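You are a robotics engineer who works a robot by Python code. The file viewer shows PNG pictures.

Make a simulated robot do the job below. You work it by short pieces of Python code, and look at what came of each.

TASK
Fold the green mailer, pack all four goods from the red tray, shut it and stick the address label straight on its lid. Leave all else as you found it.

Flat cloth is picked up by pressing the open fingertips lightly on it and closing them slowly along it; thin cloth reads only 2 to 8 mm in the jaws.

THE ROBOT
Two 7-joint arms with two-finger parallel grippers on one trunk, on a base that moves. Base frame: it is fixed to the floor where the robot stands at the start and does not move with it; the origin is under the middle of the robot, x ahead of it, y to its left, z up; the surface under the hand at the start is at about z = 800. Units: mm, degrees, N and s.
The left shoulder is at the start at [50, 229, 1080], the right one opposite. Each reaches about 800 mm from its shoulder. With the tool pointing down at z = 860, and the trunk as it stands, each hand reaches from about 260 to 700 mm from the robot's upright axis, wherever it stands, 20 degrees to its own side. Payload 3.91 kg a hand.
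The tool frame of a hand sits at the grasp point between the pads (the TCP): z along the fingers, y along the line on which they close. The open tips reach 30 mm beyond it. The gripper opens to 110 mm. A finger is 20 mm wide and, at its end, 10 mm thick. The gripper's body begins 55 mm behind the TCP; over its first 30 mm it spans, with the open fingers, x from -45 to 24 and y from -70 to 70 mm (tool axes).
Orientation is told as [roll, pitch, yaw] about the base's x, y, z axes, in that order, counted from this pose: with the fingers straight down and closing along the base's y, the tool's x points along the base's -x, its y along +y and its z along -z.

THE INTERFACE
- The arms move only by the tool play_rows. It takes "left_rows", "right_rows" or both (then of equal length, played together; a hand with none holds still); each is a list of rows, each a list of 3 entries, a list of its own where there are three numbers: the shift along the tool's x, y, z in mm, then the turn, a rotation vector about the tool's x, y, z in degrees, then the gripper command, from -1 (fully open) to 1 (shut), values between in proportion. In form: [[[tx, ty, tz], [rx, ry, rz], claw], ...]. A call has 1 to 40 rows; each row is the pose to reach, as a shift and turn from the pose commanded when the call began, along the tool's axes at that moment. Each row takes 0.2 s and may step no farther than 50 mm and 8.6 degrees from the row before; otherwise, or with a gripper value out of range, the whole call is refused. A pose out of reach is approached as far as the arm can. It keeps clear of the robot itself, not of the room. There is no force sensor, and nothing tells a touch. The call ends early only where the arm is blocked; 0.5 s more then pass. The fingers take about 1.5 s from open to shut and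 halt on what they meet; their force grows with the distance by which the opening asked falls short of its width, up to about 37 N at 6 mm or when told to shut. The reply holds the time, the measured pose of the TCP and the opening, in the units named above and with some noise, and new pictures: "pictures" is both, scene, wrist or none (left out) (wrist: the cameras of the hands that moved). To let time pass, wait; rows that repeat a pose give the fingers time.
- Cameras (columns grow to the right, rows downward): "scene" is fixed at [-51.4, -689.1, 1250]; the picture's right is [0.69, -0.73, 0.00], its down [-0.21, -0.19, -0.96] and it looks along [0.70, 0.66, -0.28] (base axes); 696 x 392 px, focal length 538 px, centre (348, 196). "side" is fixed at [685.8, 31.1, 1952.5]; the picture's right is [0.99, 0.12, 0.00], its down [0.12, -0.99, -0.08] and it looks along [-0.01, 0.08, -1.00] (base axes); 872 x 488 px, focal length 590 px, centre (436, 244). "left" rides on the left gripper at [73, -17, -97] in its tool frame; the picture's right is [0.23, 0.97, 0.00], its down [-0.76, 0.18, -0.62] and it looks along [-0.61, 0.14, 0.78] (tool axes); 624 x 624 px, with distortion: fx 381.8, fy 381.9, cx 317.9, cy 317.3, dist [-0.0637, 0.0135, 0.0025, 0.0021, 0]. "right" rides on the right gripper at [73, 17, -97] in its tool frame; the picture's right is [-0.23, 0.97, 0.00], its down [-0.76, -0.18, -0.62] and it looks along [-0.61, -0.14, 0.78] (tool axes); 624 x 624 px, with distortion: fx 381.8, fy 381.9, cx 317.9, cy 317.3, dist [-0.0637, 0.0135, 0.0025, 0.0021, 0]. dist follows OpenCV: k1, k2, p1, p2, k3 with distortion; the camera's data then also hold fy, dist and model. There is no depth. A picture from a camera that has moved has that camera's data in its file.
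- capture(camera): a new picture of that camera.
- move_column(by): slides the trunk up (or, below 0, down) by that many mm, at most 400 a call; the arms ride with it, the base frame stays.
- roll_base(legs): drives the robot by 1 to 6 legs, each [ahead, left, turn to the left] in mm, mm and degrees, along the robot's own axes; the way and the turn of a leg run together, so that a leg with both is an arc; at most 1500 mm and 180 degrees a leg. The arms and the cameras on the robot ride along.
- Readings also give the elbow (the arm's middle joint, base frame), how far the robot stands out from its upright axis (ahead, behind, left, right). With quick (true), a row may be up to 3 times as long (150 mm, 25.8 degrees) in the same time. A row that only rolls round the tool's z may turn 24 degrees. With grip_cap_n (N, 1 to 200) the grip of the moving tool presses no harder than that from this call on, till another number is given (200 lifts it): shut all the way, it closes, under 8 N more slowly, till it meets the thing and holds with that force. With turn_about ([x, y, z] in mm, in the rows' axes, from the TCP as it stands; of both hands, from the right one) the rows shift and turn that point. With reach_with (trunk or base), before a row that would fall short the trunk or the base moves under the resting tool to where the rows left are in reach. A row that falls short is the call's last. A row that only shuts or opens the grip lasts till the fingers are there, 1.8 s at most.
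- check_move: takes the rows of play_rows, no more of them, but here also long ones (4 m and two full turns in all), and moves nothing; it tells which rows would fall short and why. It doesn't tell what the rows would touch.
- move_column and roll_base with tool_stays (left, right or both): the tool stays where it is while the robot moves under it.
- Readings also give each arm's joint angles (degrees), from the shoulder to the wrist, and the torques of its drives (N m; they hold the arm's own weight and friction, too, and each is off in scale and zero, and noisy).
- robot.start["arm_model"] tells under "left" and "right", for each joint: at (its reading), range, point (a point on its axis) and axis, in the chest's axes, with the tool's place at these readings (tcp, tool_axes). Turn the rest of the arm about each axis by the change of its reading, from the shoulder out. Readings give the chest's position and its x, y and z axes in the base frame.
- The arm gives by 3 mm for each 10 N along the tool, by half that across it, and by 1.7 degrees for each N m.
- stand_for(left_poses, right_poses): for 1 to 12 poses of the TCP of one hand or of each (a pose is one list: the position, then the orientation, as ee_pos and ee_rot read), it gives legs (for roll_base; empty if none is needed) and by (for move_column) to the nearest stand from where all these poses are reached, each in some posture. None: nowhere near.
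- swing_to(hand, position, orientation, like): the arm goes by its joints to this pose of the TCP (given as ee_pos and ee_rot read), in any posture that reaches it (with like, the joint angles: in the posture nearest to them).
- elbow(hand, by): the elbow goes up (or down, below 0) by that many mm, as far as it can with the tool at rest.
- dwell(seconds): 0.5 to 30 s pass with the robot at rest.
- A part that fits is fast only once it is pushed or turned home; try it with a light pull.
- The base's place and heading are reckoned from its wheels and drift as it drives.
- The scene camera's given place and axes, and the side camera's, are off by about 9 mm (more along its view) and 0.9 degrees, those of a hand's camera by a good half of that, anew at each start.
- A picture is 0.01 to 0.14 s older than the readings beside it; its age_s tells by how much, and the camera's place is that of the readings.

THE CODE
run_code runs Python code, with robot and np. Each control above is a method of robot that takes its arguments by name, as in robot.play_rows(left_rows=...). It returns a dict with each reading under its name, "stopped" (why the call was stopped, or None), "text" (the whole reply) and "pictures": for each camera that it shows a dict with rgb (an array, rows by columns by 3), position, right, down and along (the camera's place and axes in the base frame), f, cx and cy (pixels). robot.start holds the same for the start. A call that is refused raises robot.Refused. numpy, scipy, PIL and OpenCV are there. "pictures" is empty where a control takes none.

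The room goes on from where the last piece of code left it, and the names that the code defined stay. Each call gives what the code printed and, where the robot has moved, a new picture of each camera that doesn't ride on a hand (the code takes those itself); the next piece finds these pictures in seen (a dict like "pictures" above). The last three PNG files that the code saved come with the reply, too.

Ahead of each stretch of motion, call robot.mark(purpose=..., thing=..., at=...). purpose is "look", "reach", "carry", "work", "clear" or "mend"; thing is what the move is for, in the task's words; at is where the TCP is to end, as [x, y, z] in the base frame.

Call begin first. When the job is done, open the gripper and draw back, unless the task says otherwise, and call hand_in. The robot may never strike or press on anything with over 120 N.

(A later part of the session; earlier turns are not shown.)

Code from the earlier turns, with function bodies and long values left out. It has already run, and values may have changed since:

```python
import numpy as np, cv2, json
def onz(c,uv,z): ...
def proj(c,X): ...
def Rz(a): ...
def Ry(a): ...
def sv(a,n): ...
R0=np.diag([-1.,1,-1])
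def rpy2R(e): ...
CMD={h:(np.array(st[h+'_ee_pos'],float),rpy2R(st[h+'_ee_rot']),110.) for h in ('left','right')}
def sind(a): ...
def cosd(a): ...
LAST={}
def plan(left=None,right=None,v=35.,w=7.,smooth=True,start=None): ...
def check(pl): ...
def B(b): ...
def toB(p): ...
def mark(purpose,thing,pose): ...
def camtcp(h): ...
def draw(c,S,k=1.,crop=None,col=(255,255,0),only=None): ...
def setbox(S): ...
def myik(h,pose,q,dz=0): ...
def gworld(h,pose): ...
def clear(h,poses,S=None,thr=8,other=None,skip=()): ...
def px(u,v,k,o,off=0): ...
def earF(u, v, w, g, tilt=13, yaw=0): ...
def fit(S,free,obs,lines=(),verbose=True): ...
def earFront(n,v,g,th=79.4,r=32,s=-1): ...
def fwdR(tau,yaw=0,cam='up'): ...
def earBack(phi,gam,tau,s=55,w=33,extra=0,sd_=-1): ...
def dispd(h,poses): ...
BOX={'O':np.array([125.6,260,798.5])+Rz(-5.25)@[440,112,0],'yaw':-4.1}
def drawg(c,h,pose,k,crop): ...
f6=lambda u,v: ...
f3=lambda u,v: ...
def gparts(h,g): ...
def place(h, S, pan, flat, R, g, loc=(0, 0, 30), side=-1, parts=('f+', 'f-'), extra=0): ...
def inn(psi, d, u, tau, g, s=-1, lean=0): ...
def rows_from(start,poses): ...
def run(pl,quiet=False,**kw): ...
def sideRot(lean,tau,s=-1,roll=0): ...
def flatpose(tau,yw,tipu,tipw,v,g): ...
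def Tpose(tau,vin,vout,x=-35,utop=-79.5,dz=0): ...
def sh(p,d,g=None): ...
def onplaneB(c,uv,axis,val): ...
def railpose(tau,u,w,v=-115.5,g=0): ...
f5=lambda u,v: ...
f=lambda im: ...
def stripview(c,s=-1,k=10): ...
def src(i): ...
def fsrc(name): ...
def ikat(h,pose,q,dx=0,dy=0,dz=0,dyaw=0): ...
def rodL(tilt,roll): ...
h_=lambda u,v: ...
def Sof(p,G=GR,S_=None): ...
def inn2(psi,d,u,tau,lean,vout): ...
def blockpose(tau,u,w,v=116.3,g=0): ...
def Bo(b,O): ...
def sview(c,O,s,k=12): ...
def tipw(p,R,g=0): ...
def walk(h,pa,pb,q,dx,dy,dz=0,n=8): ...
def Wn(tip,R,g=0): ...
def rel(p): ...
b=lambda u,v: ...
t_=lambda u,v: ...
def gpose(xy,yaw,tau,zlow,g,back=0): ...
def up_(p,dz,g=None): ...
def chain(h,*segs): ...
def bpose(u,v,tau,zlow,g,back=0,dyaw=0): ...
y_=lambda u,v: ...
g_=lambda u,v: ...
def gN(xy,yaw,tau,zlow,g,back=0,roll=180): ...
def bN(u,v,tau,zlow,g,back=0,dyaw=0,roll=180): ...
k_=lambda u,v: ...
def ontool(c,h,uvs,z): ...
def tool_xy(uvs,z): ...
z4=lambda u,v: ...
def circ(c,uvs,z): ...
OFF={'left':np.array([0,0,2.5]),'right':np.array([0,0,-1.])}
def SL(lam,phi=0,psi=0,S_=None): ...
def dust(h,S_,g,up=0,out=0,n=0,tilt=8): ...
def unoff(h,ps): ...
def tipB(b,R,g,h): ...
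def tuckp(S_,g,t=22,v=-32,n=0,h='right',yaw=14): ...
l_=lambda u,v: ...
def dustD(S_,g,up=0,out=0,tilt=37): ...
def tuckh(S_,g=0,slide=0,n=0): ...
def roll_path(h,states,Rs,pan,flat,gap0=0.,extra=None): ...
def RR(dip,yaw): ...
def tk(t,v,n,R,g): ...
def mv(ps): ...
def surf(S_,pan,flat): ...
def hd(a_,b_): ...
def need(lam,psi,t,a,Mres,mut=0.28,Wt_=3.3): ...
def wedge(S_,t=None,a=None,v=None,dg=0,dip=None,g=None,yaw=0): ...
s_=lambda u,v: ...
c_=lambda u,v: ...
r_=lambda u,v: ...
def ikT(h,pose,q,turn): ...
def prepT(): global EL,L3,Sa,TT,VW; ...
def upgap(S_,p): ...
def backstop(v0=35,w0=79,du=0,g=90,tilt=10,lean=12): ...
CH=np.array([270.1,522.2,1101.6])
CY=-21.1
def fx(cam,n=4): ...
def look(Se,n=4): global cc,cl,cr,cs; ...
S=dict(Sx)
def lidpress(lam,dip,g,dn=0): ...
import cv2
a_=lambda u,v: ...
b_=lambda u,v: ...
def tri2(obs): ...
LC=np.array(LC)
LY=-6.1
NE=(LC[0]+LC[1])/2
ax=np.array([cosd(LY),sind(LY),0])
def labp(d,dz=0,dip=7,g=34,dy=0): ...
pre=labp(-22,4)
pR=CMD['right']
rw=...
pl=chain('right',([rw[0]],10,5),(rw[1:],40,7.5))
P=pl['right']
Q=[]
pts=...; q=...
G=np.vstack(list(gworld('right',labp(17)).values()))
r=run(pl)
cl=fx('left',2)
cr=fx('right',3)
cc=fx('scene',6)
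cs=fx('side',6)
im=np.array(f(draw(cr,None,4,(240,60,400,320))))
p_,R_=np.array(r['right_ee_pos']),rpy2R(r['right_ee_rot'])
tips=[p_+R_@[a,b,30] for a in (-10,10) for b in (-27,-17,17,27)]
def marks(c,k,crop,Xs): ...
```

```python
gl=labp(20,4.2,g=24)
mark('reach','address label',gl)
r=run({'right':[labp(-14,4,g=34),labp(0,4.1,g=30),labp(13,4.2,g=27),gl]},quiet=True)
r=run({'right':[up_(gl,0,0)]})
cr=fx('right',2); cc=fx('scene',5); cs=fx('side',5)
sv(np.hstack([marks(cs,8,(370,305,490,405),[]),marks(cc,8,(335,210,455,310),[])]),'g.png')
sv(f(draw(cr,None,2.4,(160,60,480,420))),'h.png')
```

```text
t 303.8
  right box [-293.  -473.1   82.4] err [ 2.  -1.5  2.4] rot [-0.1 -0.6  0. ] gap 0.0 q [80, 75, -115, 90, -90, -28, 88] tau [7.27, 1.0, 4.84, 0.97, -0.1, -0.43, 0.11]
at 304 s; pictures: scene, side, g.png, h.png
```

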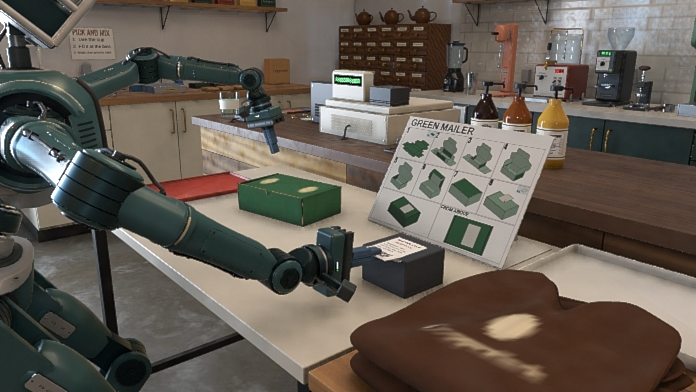

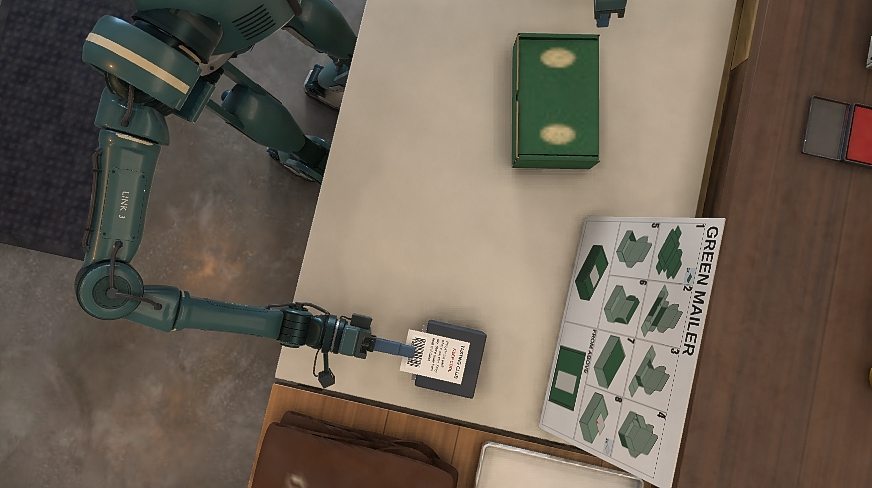

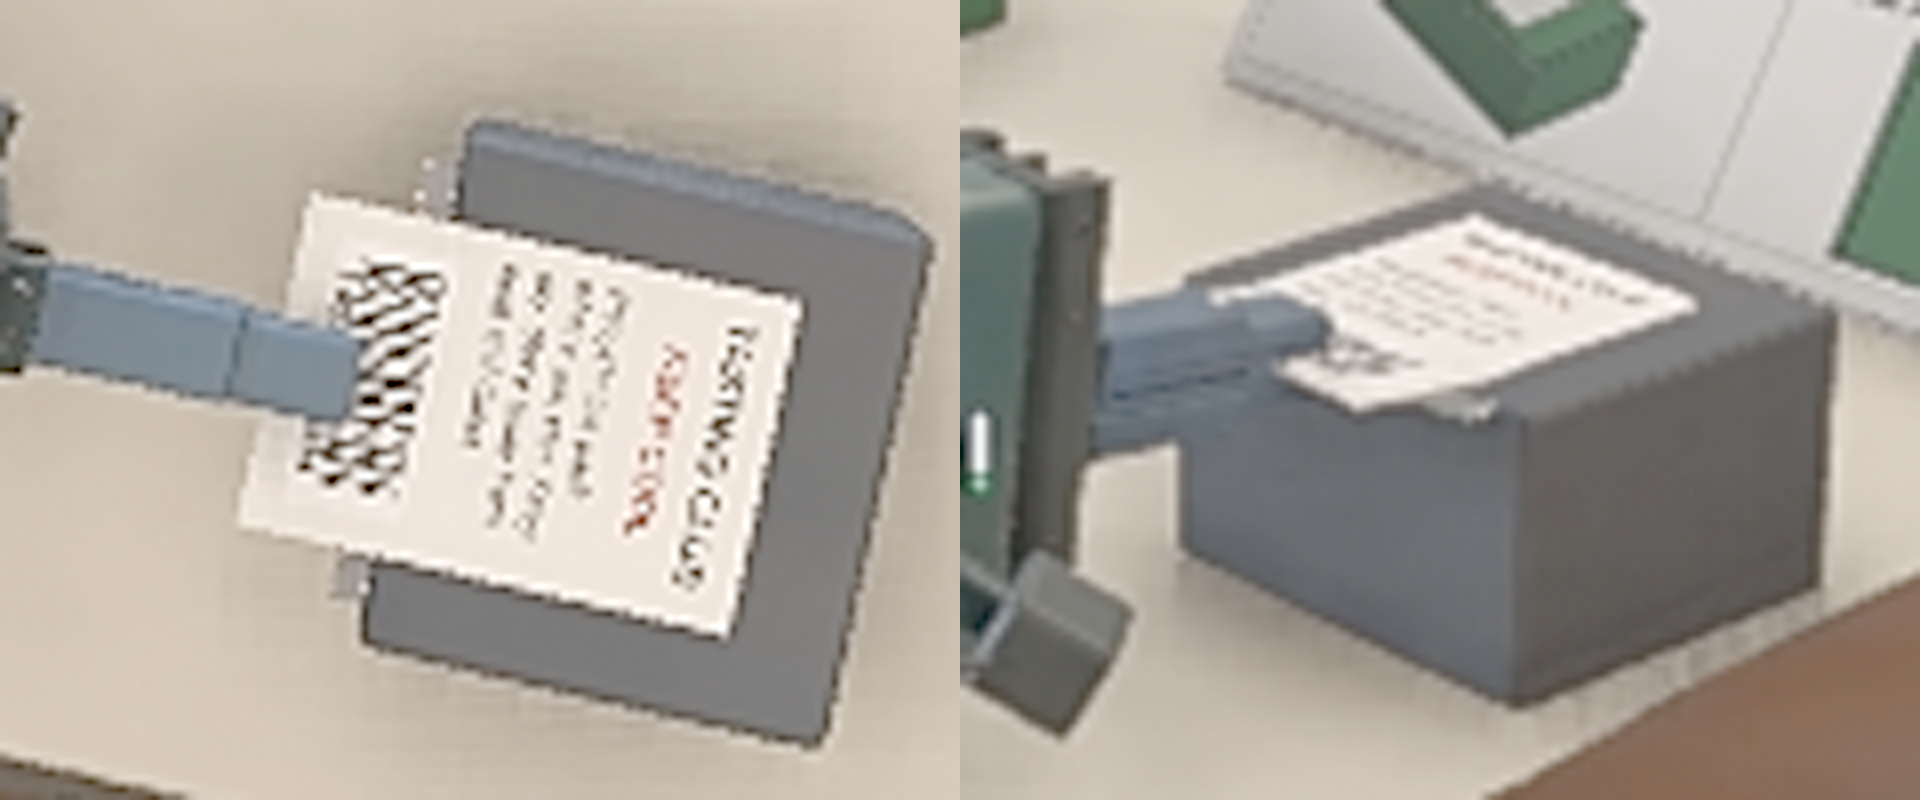

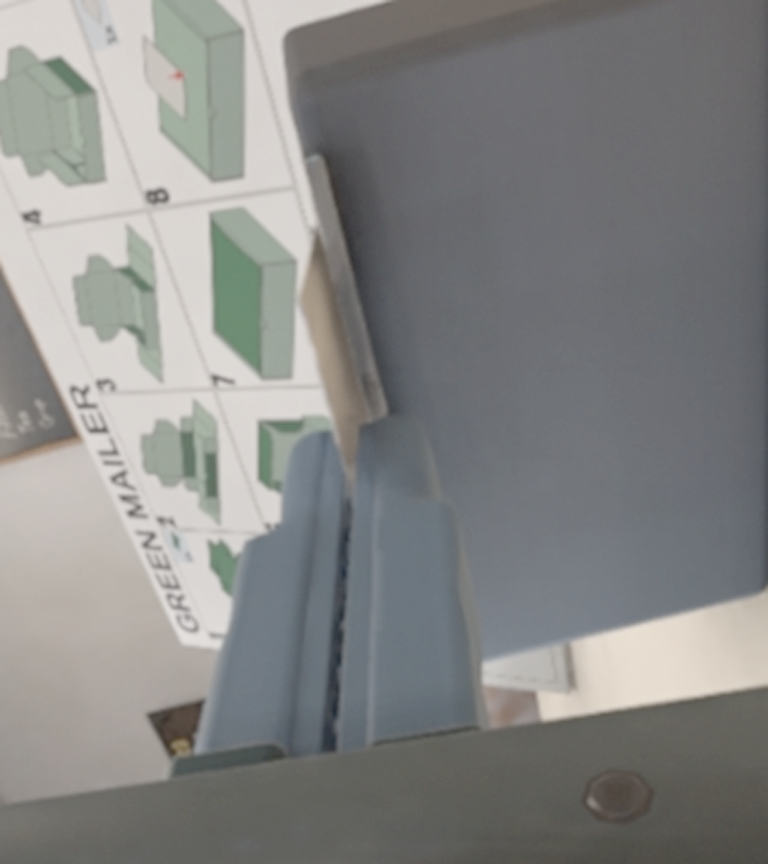

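```python
def peel(h,dip): return labp(20+97-np.sqrt(97**2-h**2),4.2+h,dip,0)
pk=[peel(2,7.5),peel(5,9),peel(10,11),peel(16,13.5),peel(23,16),peel(30,18)]
mark('work','address label',pk[-1])
r=run({'right':pk})
cr=fx('right',2); cc=fx('scene',5); cs=fx('side',5)
sv(np.hstack([marks(cs,8,(370,305,490,405),[]),marks(cc,8,(335,210,455,310),[])]),'g.png')
sv(f(draw(cr,None,2.4,(160,20,480,380))),'h.png')
```

```text
t 305.4
  right box [-287.8 -475.   116.4] err [ 1.3 -2.1  0.8] rot [-0.1  0.1 -0. ] gap 0.0 q [92, 79, -115, 95, -78, -6, 76] tau [9.69, -0.41, 6.67, 1.19, -0.08, -1.0, 0.05]
at 305 s; pictures: scene, side, g.png, h.png
```

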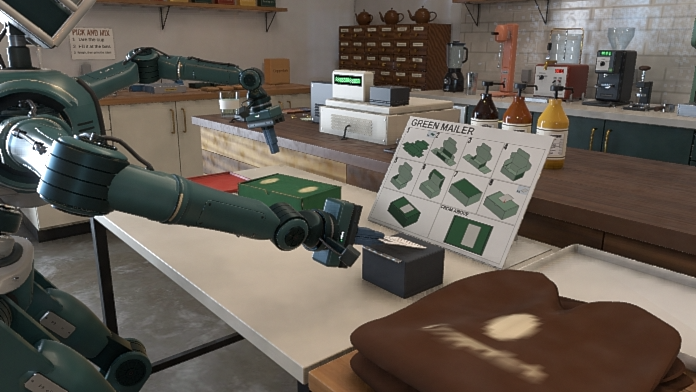

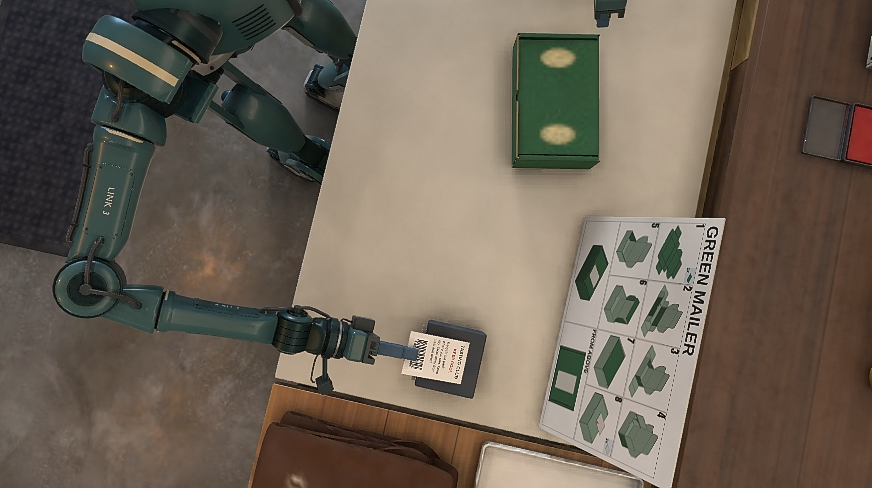

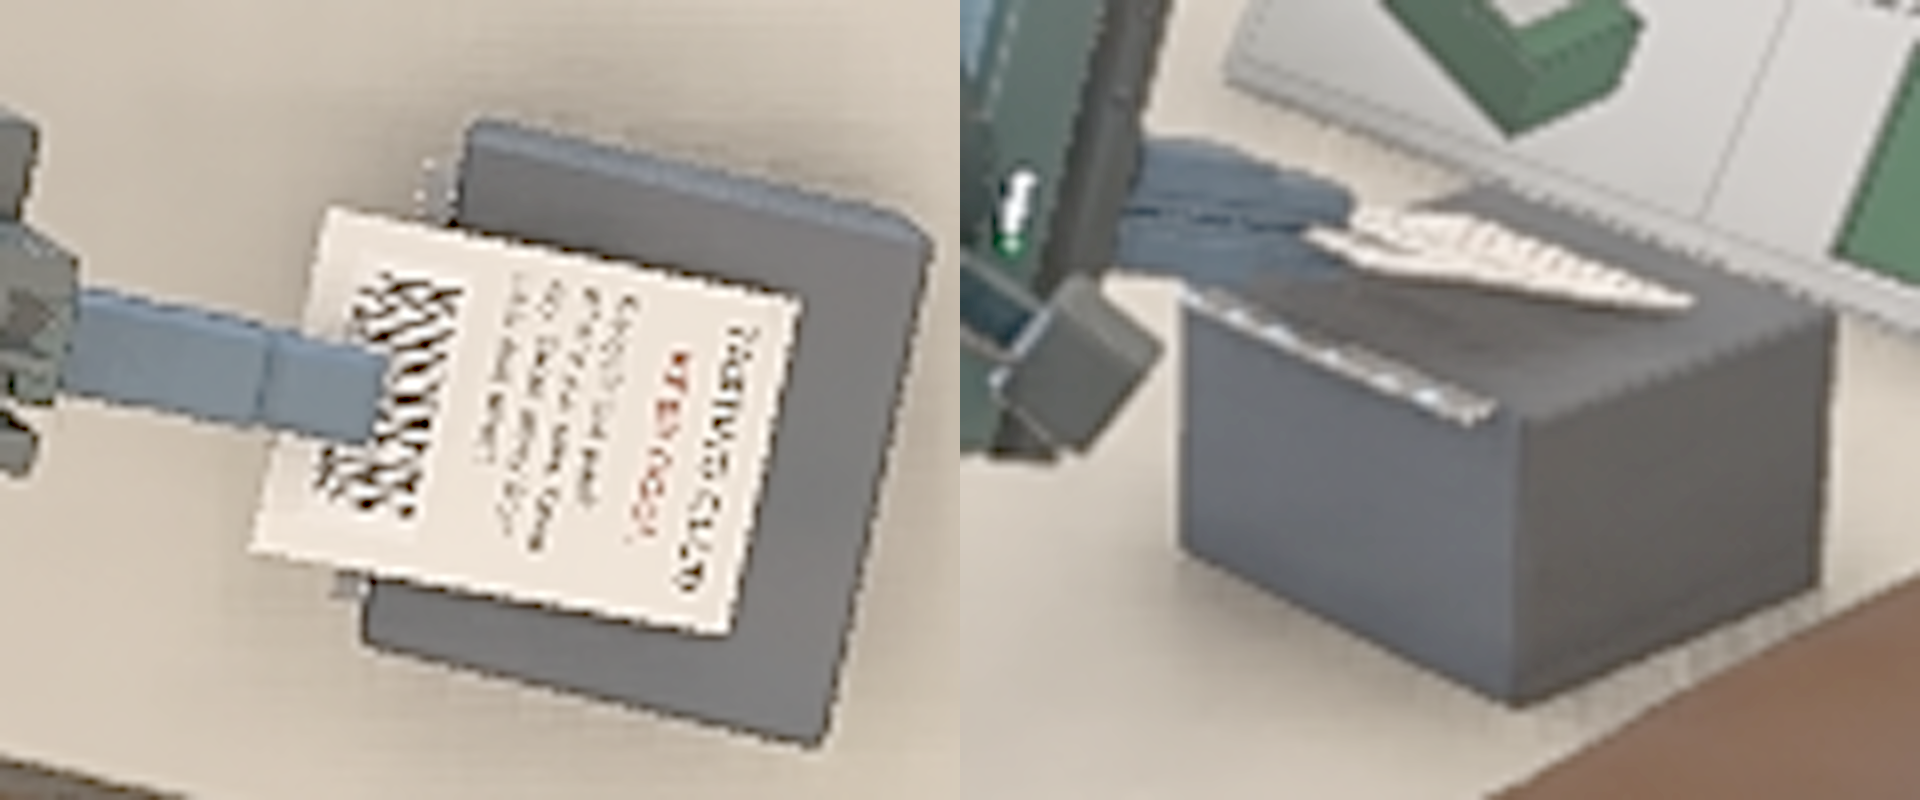

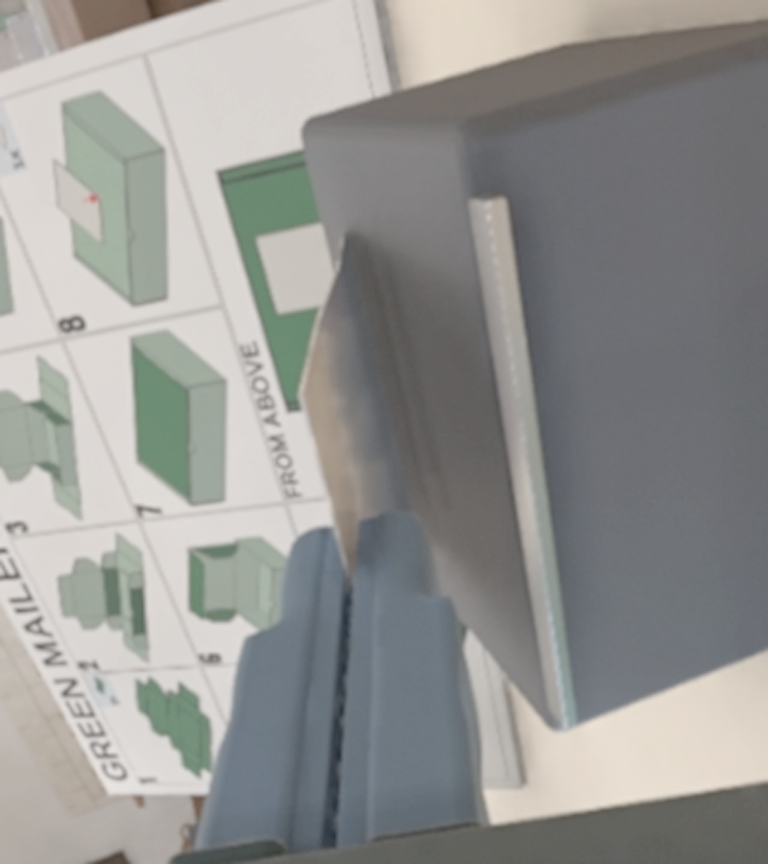

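```python
ob=[(cs,'sideL',(-77,194.5),s_(194,134)),(cs,'sideL',(77,194.5),s_(518,141)),(cs,'sideR',(77,-194.5),s_(518,645)),(cs,'base',(-76,-119.5),s_(170,669)),(cs,'base',(76,-119.5),s_(480,675)),(cs,'front',(-150,-116.5),s_(188,629)),(cs,'lid',(150.5,-108),s_(513,621)),
(cc,'base',(-76,-119.5),c_(1098,712)),(cc,'base',(76,-119.5),c_(1340,626)),(cc,'base',(-76,119.5),c_(692,601)),(cc,'sideR',(77,-194.5),c_(1343,458)),(cc,'sideL',(77,194.5),c_(938,373)),
(cl,'sideL',(77,194.5),((1575-998)/1.6,353/1.6))]
ln=[(cl,'lid',(150.5,-108),(150.5,108),(2,176/1.6),-1),(cl,'lid',(150.5,-108),(150.5,108),((1545-998)/1.6,337/1.6),-1)]
S=fit(dict(S,lid=90.7,back=90.3,tuck=89),['x','y','yaw','back','front'],ob,ln); setbox(S)
VL=-18; WL=76.5
def lay(h,dip=15,du=0,dv=0,dyaw=0,g=0): return tipw(B((-36+du,VL+dv,WL+h))+OFF['right'],Rz(BOX['yaw']+dyaw)@RR(dip,0),float(g))
hov=lay(50)
pR=CMD['right']
w1=[sh(pR,(2,0,9)),sh(pR,(4,0,24))]
w2=[(pR[0]+[14,25,48],RR(18,-5),0.),tipw((745,150,955),RR(18,0),0.),tipw((835,340,945),RR(16,5),0.),hov]
P=w1+plan(right=w2,v=36,start=dict(CMD,right=w1[-1]))['right']
def RP(tilt=0): return Rz(BOX['yaw'])@Ry(-tilt)@Rz(-90)@R0
print(np.round(RP()[:,0],2))
lst=tipB((18,72,118),RP(),0,'left')
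La=plan(left=[lst],v=30,w=7.5)['left']; La=[CMD['left']]*(len(P)-len(La))+La
print(len(P),len(La),[hd(a_,b_) for a_,b_ in zip(La,P)][-6:],clear('right',unoff('right',P),S,15),clear('left',unoff('left',La),S,30))
pl={'left':La,'right':P}; print(check(pl))
print(robot.check_move(left_rows=rows_from(CMD['left'],La[-12:]+[tipB((12,VL,70),RP(-3),0,'left')]))['text'])
print(robot.check_move(right_rows=rows_from(CMD['right'],P+[lay(12),lay(14,du=-60)]))['text'])
q=np.array(LAST['r']['right_joint angles'])
for p in P+[lay(12)]: q,e,a__,pts=myik('right',p,q); print(np.round(q).astype(int),end=' ')
```

```text
{'x': 887.6, 'y': 424.2, 'yaw': 5.9, 'back': 90.6, 'front': 87.7} res [0, 0, 0, 0, 1, -1, 0, 0, -1, -1, 0, 0, 2, -1, 0, -1, 0, -1, 0, -1, -1, -1, 0, -1, -1, -1, 2, 0]
[-0.1  1.   0. ]
18 18 [221, 183, 148, 118, 92, 79] clear clear
True
every row is in reach
every row is in reach
[  79   80 -100   96  -51   -2   47] [  90   80 -109   96  -29   -2   28] [  99   79 -117   99    0   -3    0] [  86   79 -101  102   30   -8  -31] [ 69  78 -81 106  30 -14 -35] [ 61  75 -71 111  27 -20 -34] [ 56  72 -65 114  24 -26 -32] [ 53  67 -62 117  21 -32 -32] [ 51  62 -60 119  19 -38 -33] [ 50  56 -58 120  17 -43 -34] [ 50  49 -58 119  14 -47 -35] [ 50  42 -58 117  12 -50 -36] [ 50  36 -59 114   9 -52 -37] [ 50  29 -59 111   7 -54 -38] [ 50  24 -61 107   4 -54 -38] [ 51  18 -62 103   1 -55 -37] [ 50  13 -65  99  -4 -54 -34] [ 51  11 -67  97  -6 -54 -32] [ 47  11 -68  94 -11 -50 -29]
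at 305 s; pictures: scene, side
```

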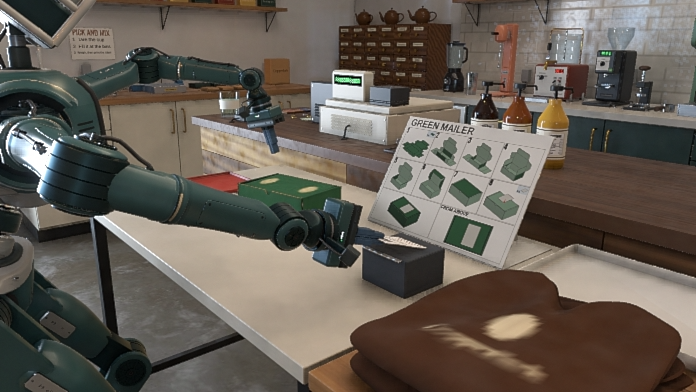

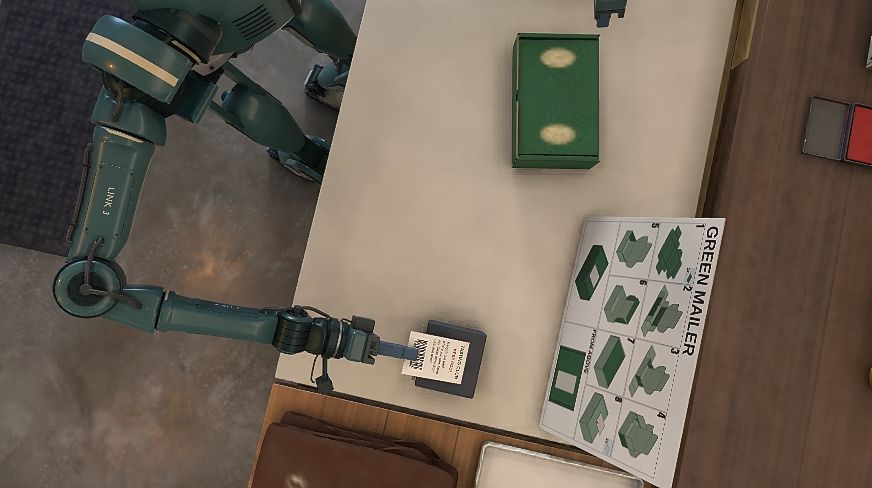

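```python
mark('carry','address label',hov)
r=run({'right':P[:3]})
cr=fx('right',2); cc=fx('scene',5); cs=fx('side',5)
sv(np.hstack([marks(cs,8,(370,305,490,405),[]),marks(cc,8,(335,195,455,295),[])]),'g.png')
sv(f(draw(cr,None,2.4,(160,20,480,380))),'h.png')
```

```text
t 306.4
  right box [-275.4 -465.2  153.5] err [ 1.3 -1.1 -1. ] rot [-0.1  0.   0.2] gap 0.0 q [117, 77, -138, 98, -54, -5, 58] tau [9.11, -5.41, 7.15, 0.15, -0.24, -0.86, 0.13]
at 306 s; pictures: scene, side, g.png, h.png
```

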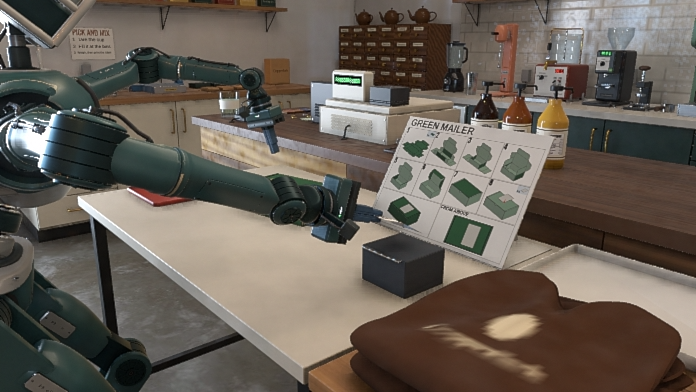

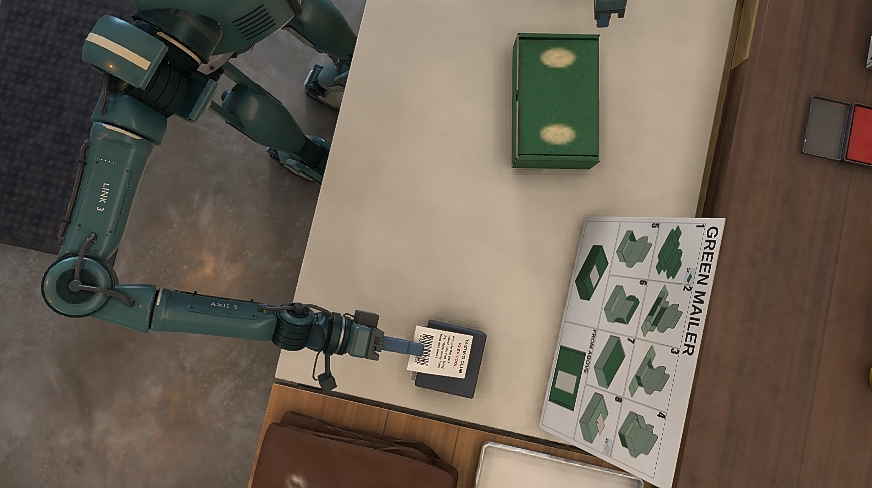

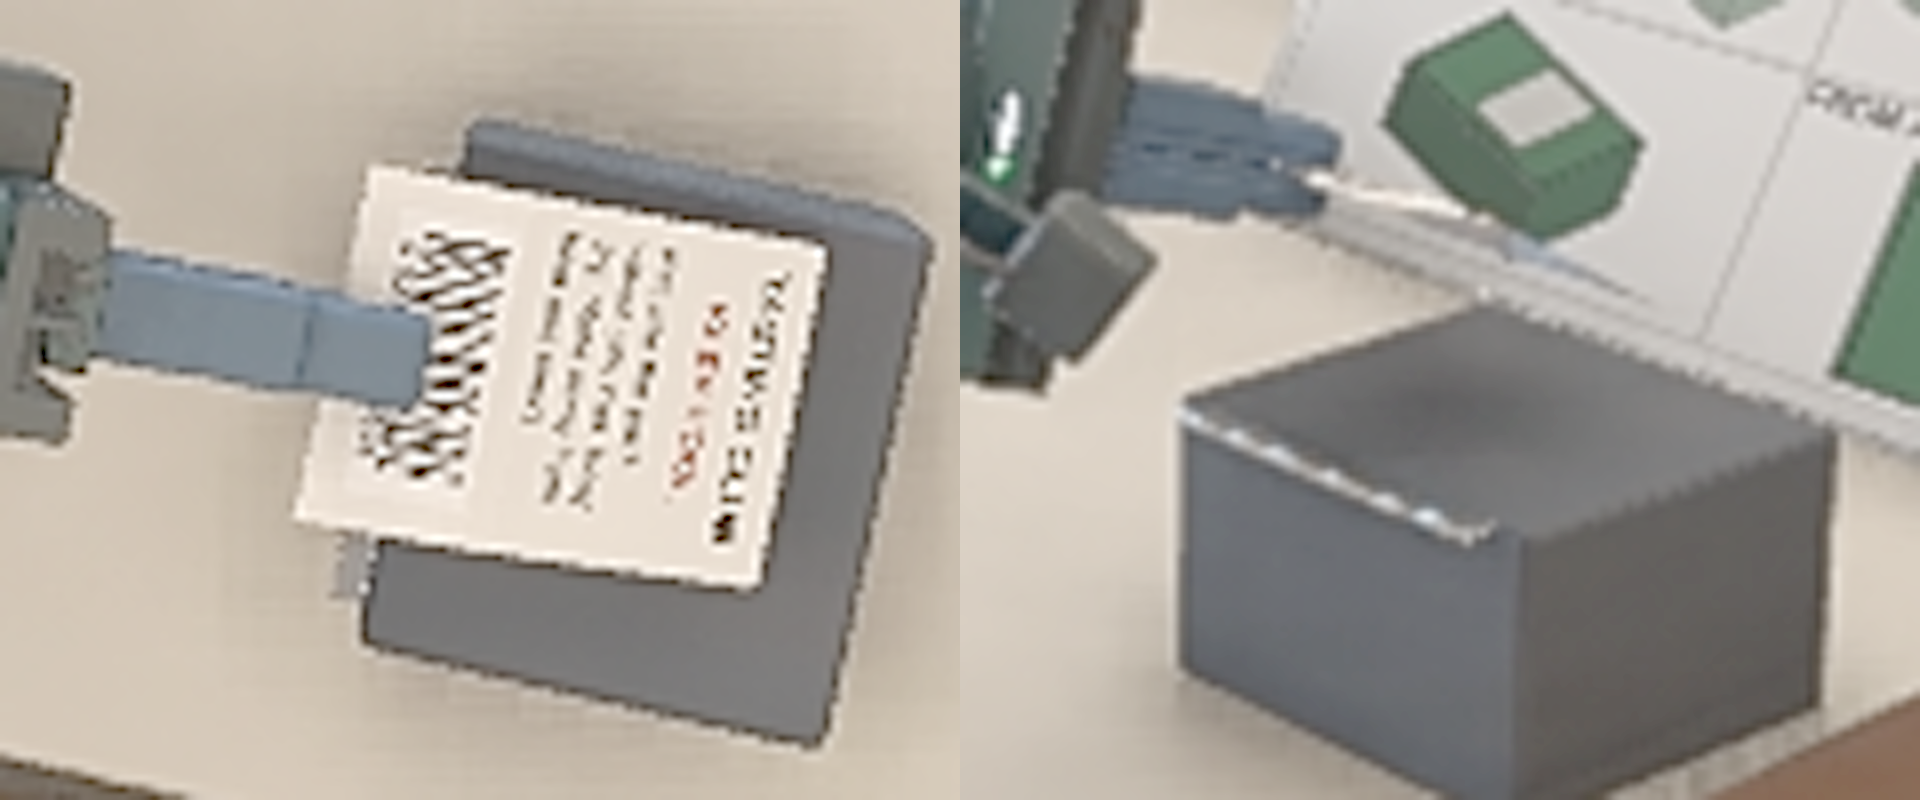

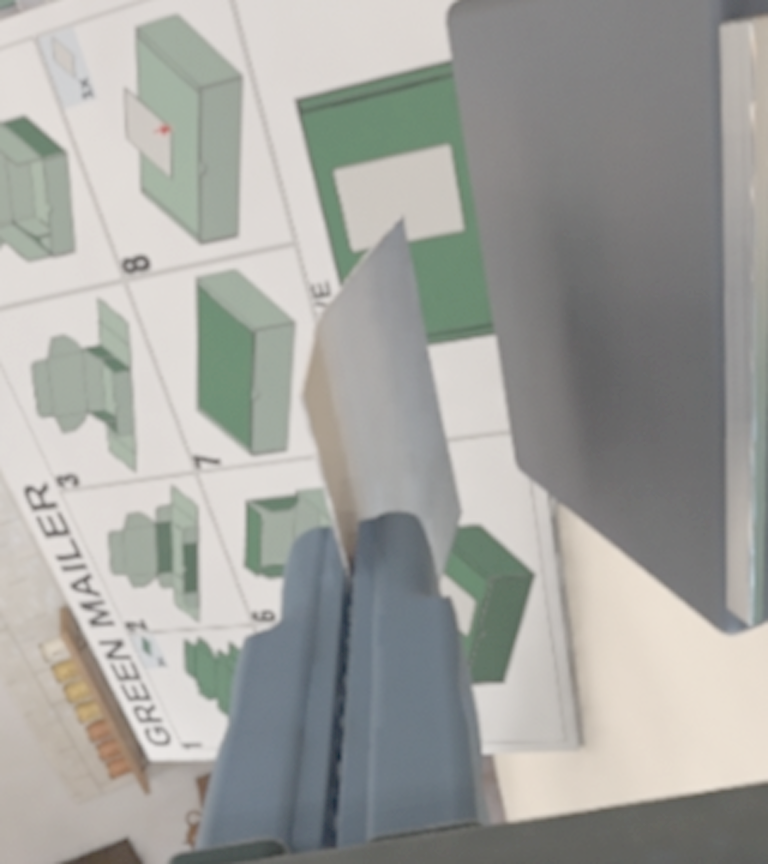

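```python
a_=lambda u,v:px(u,v,8,(370,305)); e_=lambda u,v:px(u,v,2.4,(160,20))
p_,R_=camtcp('right'); cs2=dict(cs); cs2['position']=cs['position']+[3,-1,0]
for nm,p,q in (('FR',(758,592),(402,218)),('FL',(826,243),(460,515)),('NR',(293,519),(303,395))):
    X,e=tri2([(cs2,a_(*p)),(cr,e_(*q))]); print(nm,np.round((X-p_)@R_,1),e)
hov=lay(56)
w2=[tipw((745,150,965),RR(18,0),0.),tipw((835,340,955),RR(16,5),0.),hov]
P=plan(right=w2,v=35)['right']
La=plan(left=[lst],v=30,w=7.5)['left']; La=[CMD['left']]*(len(P)-len(La))+La
pl={'left':La,'right':P}; print(len(P),len(La)); assert check(pl)
mark('carry','address label',hov)
r=run(pl)
cl=fx('left',3); cr=fx('right',3); cc=fx('scene',6); cs=fx('side',8)
sv(np.hstack([f(draw(cs,None,6,(470,15,620,185))),f(draw(cc,None,6.8,(215,100,355,250)))]),'g.png')
sv(np.hstack([f(draw(cl,None)),f(draw(cr,None))]),'h.png')
```

```text
FR [ 36.8  14.2 125.1] [[-0.0, -0.7], [-0.9, -2.2]]
FL [-39.6  14.4 124.6] [[0.1, 0.2], [0.2, 0.5]]
NR [37.   0.8 12.3] [[-0.0, -0.1], [-0.3, -0.6]]
16 16
t 310.1
  left box [ 17.7  71.9 149.5] err [-0.3 -0.1 -1. ] rot [-0.   0.  -0.2] gap 0.1 q [104, 26, -111, 62, 108, -84, -31] tau [21.52, -1.02, 7.05, -1.92, 0.04, -0.01, 0.08]
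  right box [-64.4 -18.8 139.9] err [ 0.5 -0.8  0.6] rot [ 0.1 -0.1  0.3] gap 0.0 q [92, 11, -114, 97, 2, -55, 19] tau [14.75, -0.29, 6.23, 0.46, -0.93, -0.32, 0.03]
at 310 s; pictures: scene, side, g.png, h.png
```

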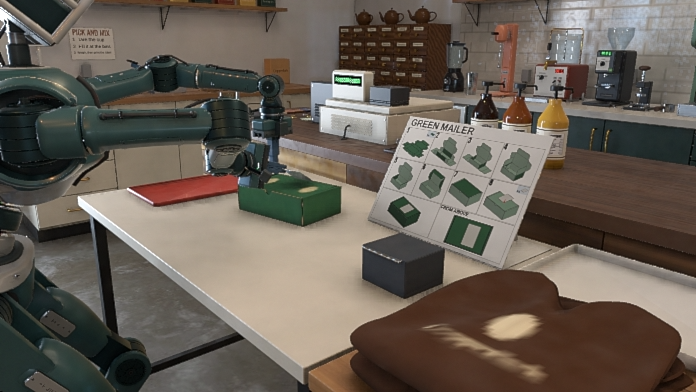

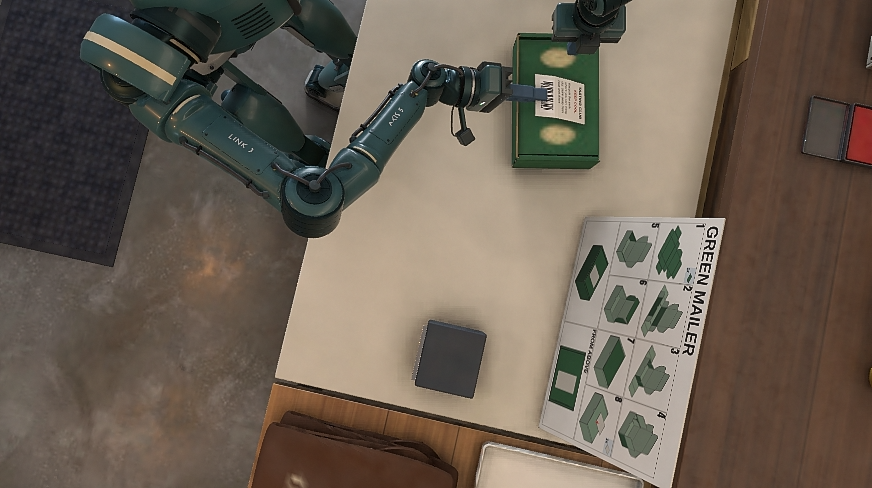

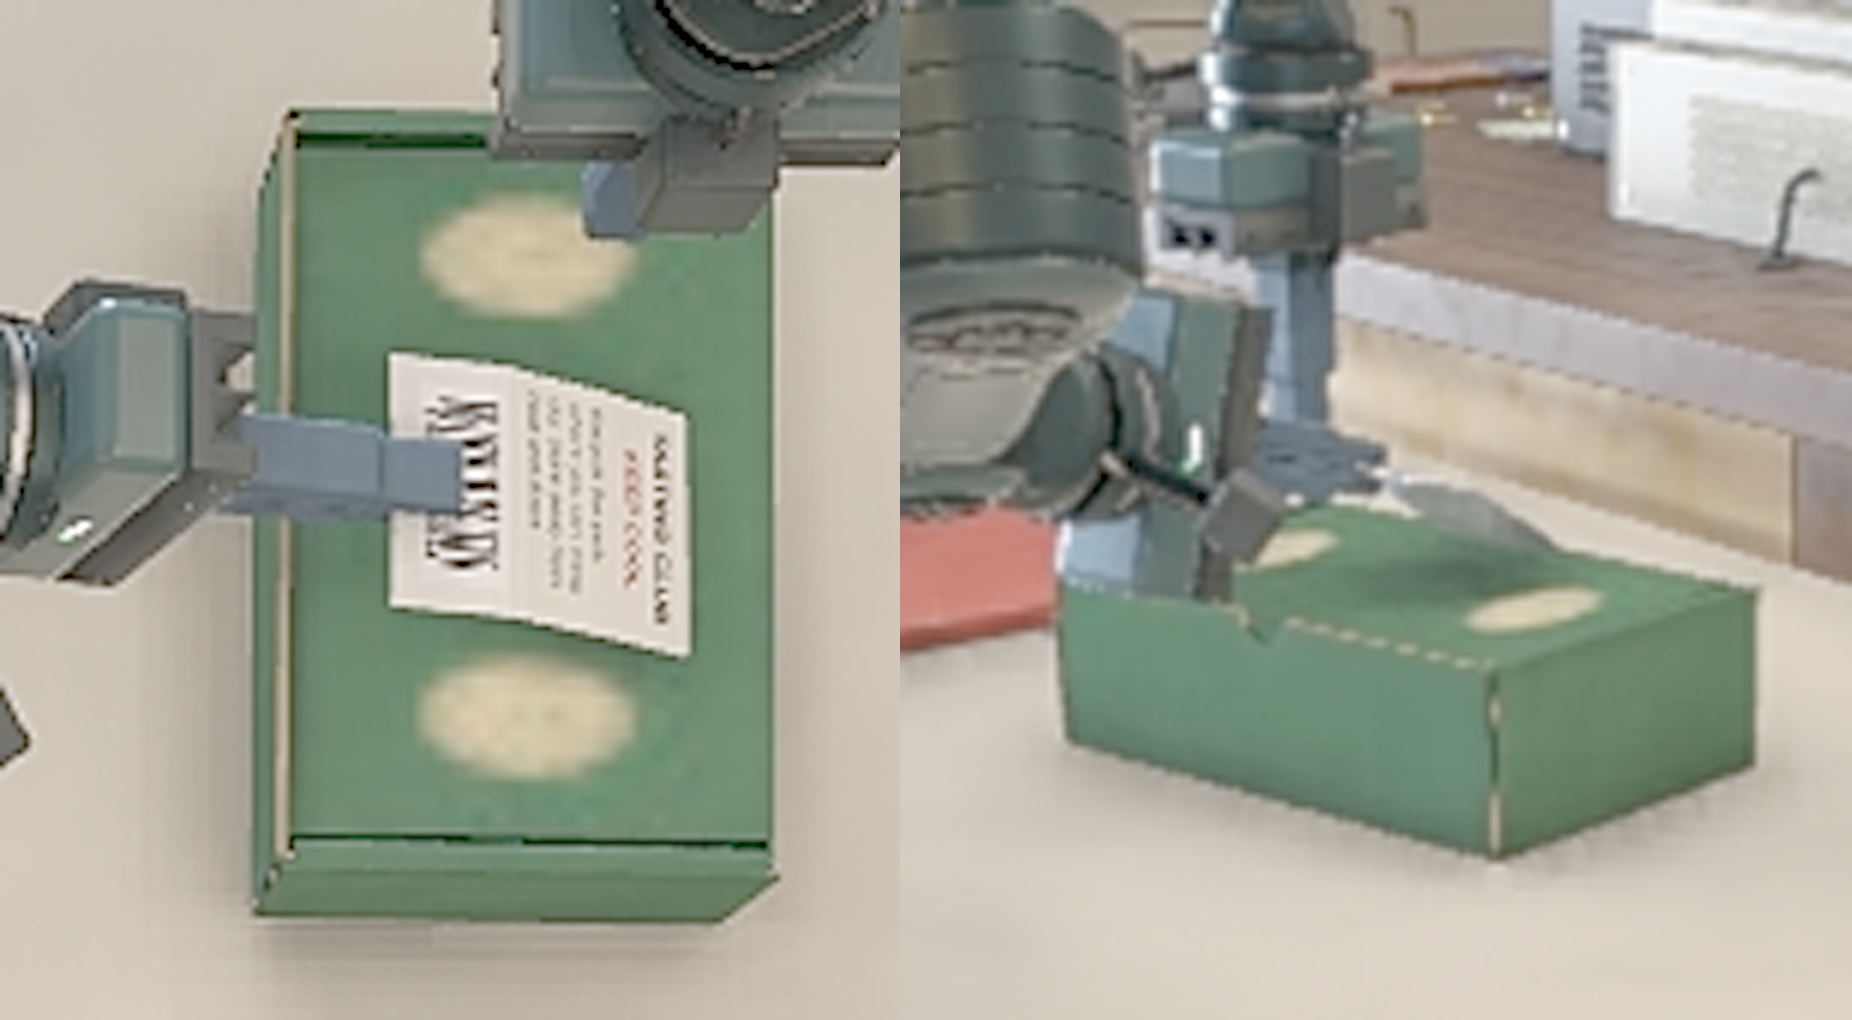

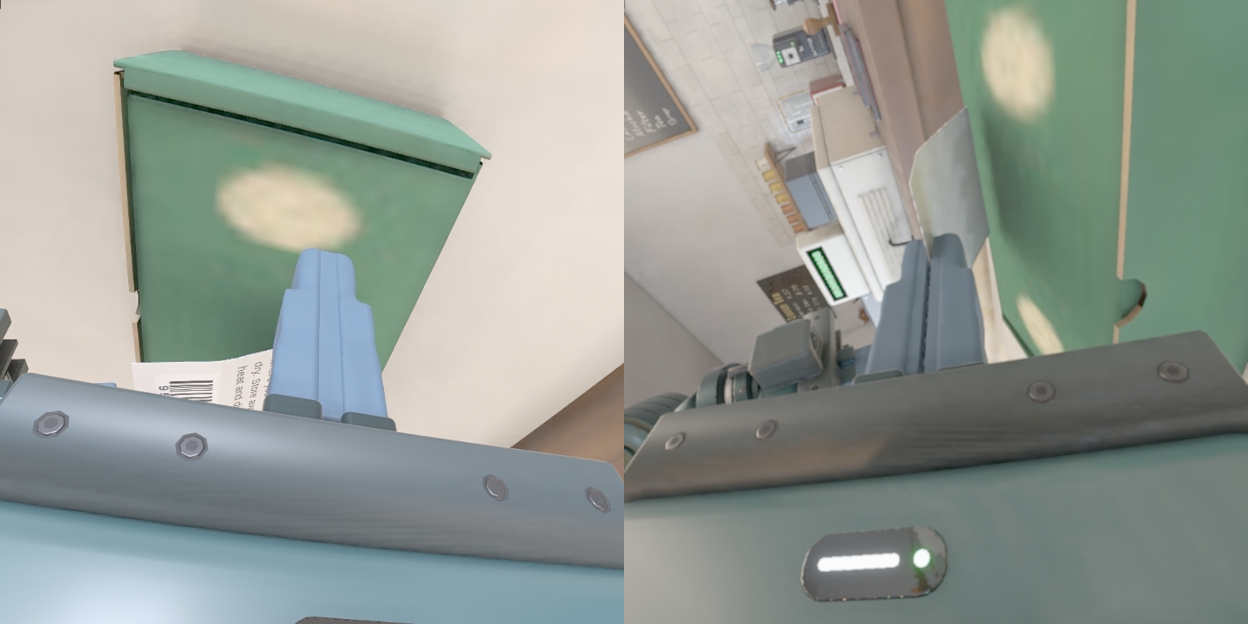

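```python
a_=lambda u,v:px(u,v,6,(470,15))
Xs={}
for nm,p,q in (('FR',(690,657),r_(967,106)),('FL',(688,415),r_(989,233)),('NR',(389,606),r_(909,181))):
    X,e=tri2([(cs,a_(*p)),(cr,q)]); Xs[nm]=toB(X); print(nm,np.round(toB(X),1),e)
X,e=tri2([(cs,a_(390,352)),(cl,(131,362))]); print('NL',np.round(toB(X),1),e)
print('lid back',np.round([toB(x) for x in onz(cs,[a_(772,200),a_(771,845)],798.5+77)],1))
print('front wall',np.round([toB(x) for x in onz(cs,[a_(290,130),a_(283,850)],798.5+76)],1))
print('lid right',np.round([toB(x) for x in onz(cs,[a_(295,835),a_(765,843)],798.5+76)],1))
print('lid left',np.round([toB(x) for x in onz(cs,[a_(300,150),a_(490,156)],798.5+76)],1))
# lid height from ovals
c2=lambda u,v:px(u,v,6.8,(215,100),900)
for o in ([(cs,a_(527,717)),(cc,c2(1533,610))],[(cs,a_(527,717)),(cr,r_(1018,62))],[(cs,a_(529,257)),(cl,(288,205))]):
    X,e=tri2(o); print('oval',np.round(toB(X),1),e)
for o in ([(cs,a_(298,149)),(cl,(129,95))],):
    X,e=tri2(o); print('lid FL corner',np.round(toB(X),1),e)
print('cl lid corners',[np.round(toB(x),1) for x in onz(cl,[(129,95),(471,180)],798.5+76)])
p_,R_=camtcp('right'); print('right tip',np.round(toB(p_+R_@[0,0,30]),1),'cmd',np.round(toB(CMD['right'][0]+CMD['right'][1]@[0,0,30]),1))
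p_,R_=camtcp('left'); print('left tip',np.round(toB(p_+R_@[0,0,30]),1),'cmd',np.round(toB(CMD['left'][0]+CMD['left'][1]@[0,0,30]),1))
sv(np.hstack([f(draw(cl,S,1.5,(0,0,624,624))),f(draw(cr,S,1.5,(0,0,624,624)))]),'h.png')
```

```text
FR [ 45.6 -55.9  86. ] [[0.0, 0.1], [-0.0, 0.2]]
FL [45.6 20.3 86.4] [[0.2, 0.4], [0.1, 1.4]]
NR [-56.7 -57.7 136.3] [[0.1, 0.6], [0.3, 3.8]]
NL [-54.9  21.3 132.6] [[0.7, 0.3], [-3.0, -1.4]]
lid back [[  74.7   94.7   77. ]
 [  73.  -112.4   77. ]]
front wall [[ -77.9  114.9   76. ]
 [ -79.1 -116.4   76. ]]
lid right [[ -75.4 -111.6   76. ]
 [  71.4 -111.5   76. ]]
lid left [[-74.7 108.5  76. ]
 [-14.4 107.7  76. ]]
oval [ -2.2 -72.1  72.7] [[0.0, 0.0], [-0.0, -0.0]]
oval [ -3.1 -73.9  76.3] [[-0.0, 0.5], [-0.3, 2.6]]
oval [-1.1 77.3 70.7] [[-0.1, -0.0], [0.3, 0.2]]
lid FL corner [-74.1 110.3  71.4] [[0.3, 0.3], [-1.6, -1.5]]
cl lid corners [array([-71.5, 110.9,  76. ]), array([ 74.9, 109.9,  76. ])]
right tip [-36.5 -19.9 132.1] cmd [-36.  -18.  131.5]
left tip [ 17.   72.4 117.7] cmd [ 18.   72.  120.5]
at 310 s; pictures: h.png
```

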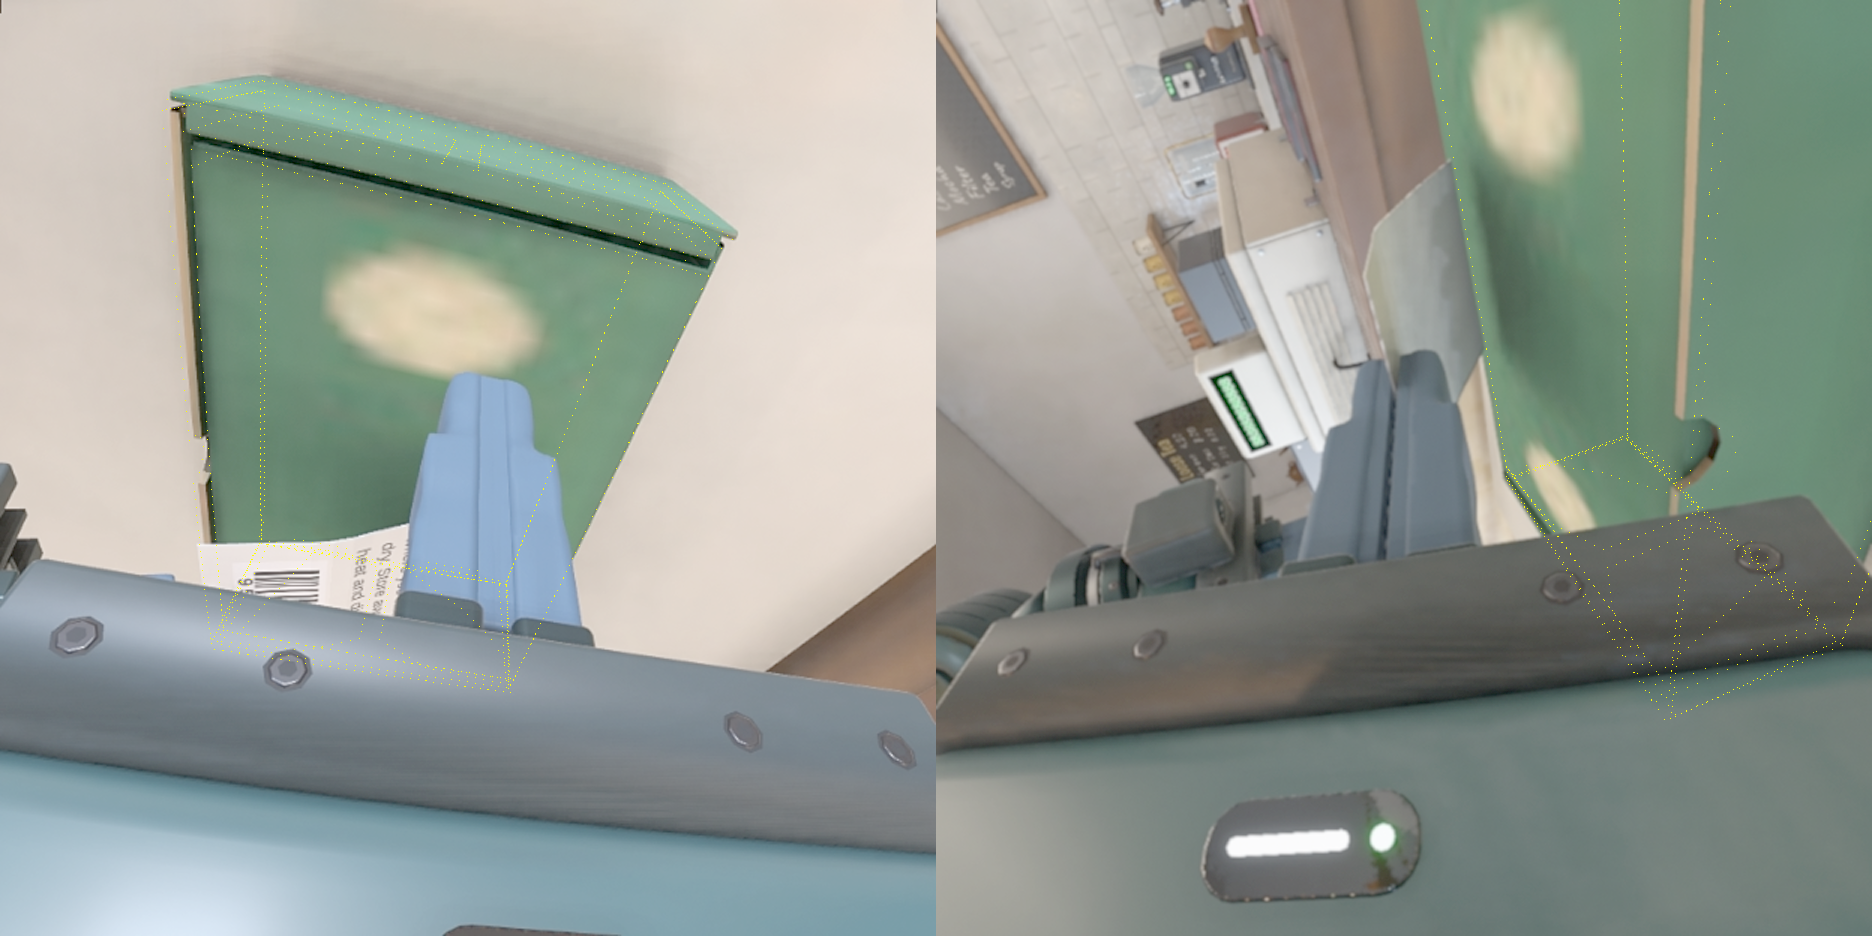

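```python
dy_=-0.3
ld=[lay(53,du=7,dyaw=dy_),lay(46,du=10.5,dyaw=dy_),lay(38,du=7,dyaw=dy_),lay(30,du=3,dyaw=dy_),lay(22,du=0,dyaw=dy_),lay(16,du=-1.3,dyaw=dy_),lay(12,du=-2,dyaw=dy_)]
print(clear('right',unoff('right',ld),dict(S,front=90),8))
mark('carry','address label',ld[-1])
r=run({'right':ld})
cl=fx('left',3); cr=fx('right',3); cc=fx('scene',6); cs=fx('side',8)
sv(np.hstack([f(draw(cs,None,6,(470,15,620,185))),f(draw(cc,None,6.8,(215,100,355,250)))]),'g.png')
sv(np.hstack([f(draw(cl,None,1.5,(0,0,624,624))),f(draw(cr,None,1.5,(0,0,624,624)))]),'h.png')
```

```text
f+/lid 4@6[5-6]; f+/front 5@6[6-6]; f+/tuck 7@6[6-6]
t 312.0
  right box [-66.5 -19.   96.3] err [ 0.5 -1.1  1. ] rot [ 0.1 -0.   0. ] gap 0.0 q [87, 10, -116, 94, -4, -56, 22] tau [14.6, -0.32, 6.46, 1.16, -0.94, -0.49, 0.07]
at 312 s; pictures: scene, side, g.png, h.png
```

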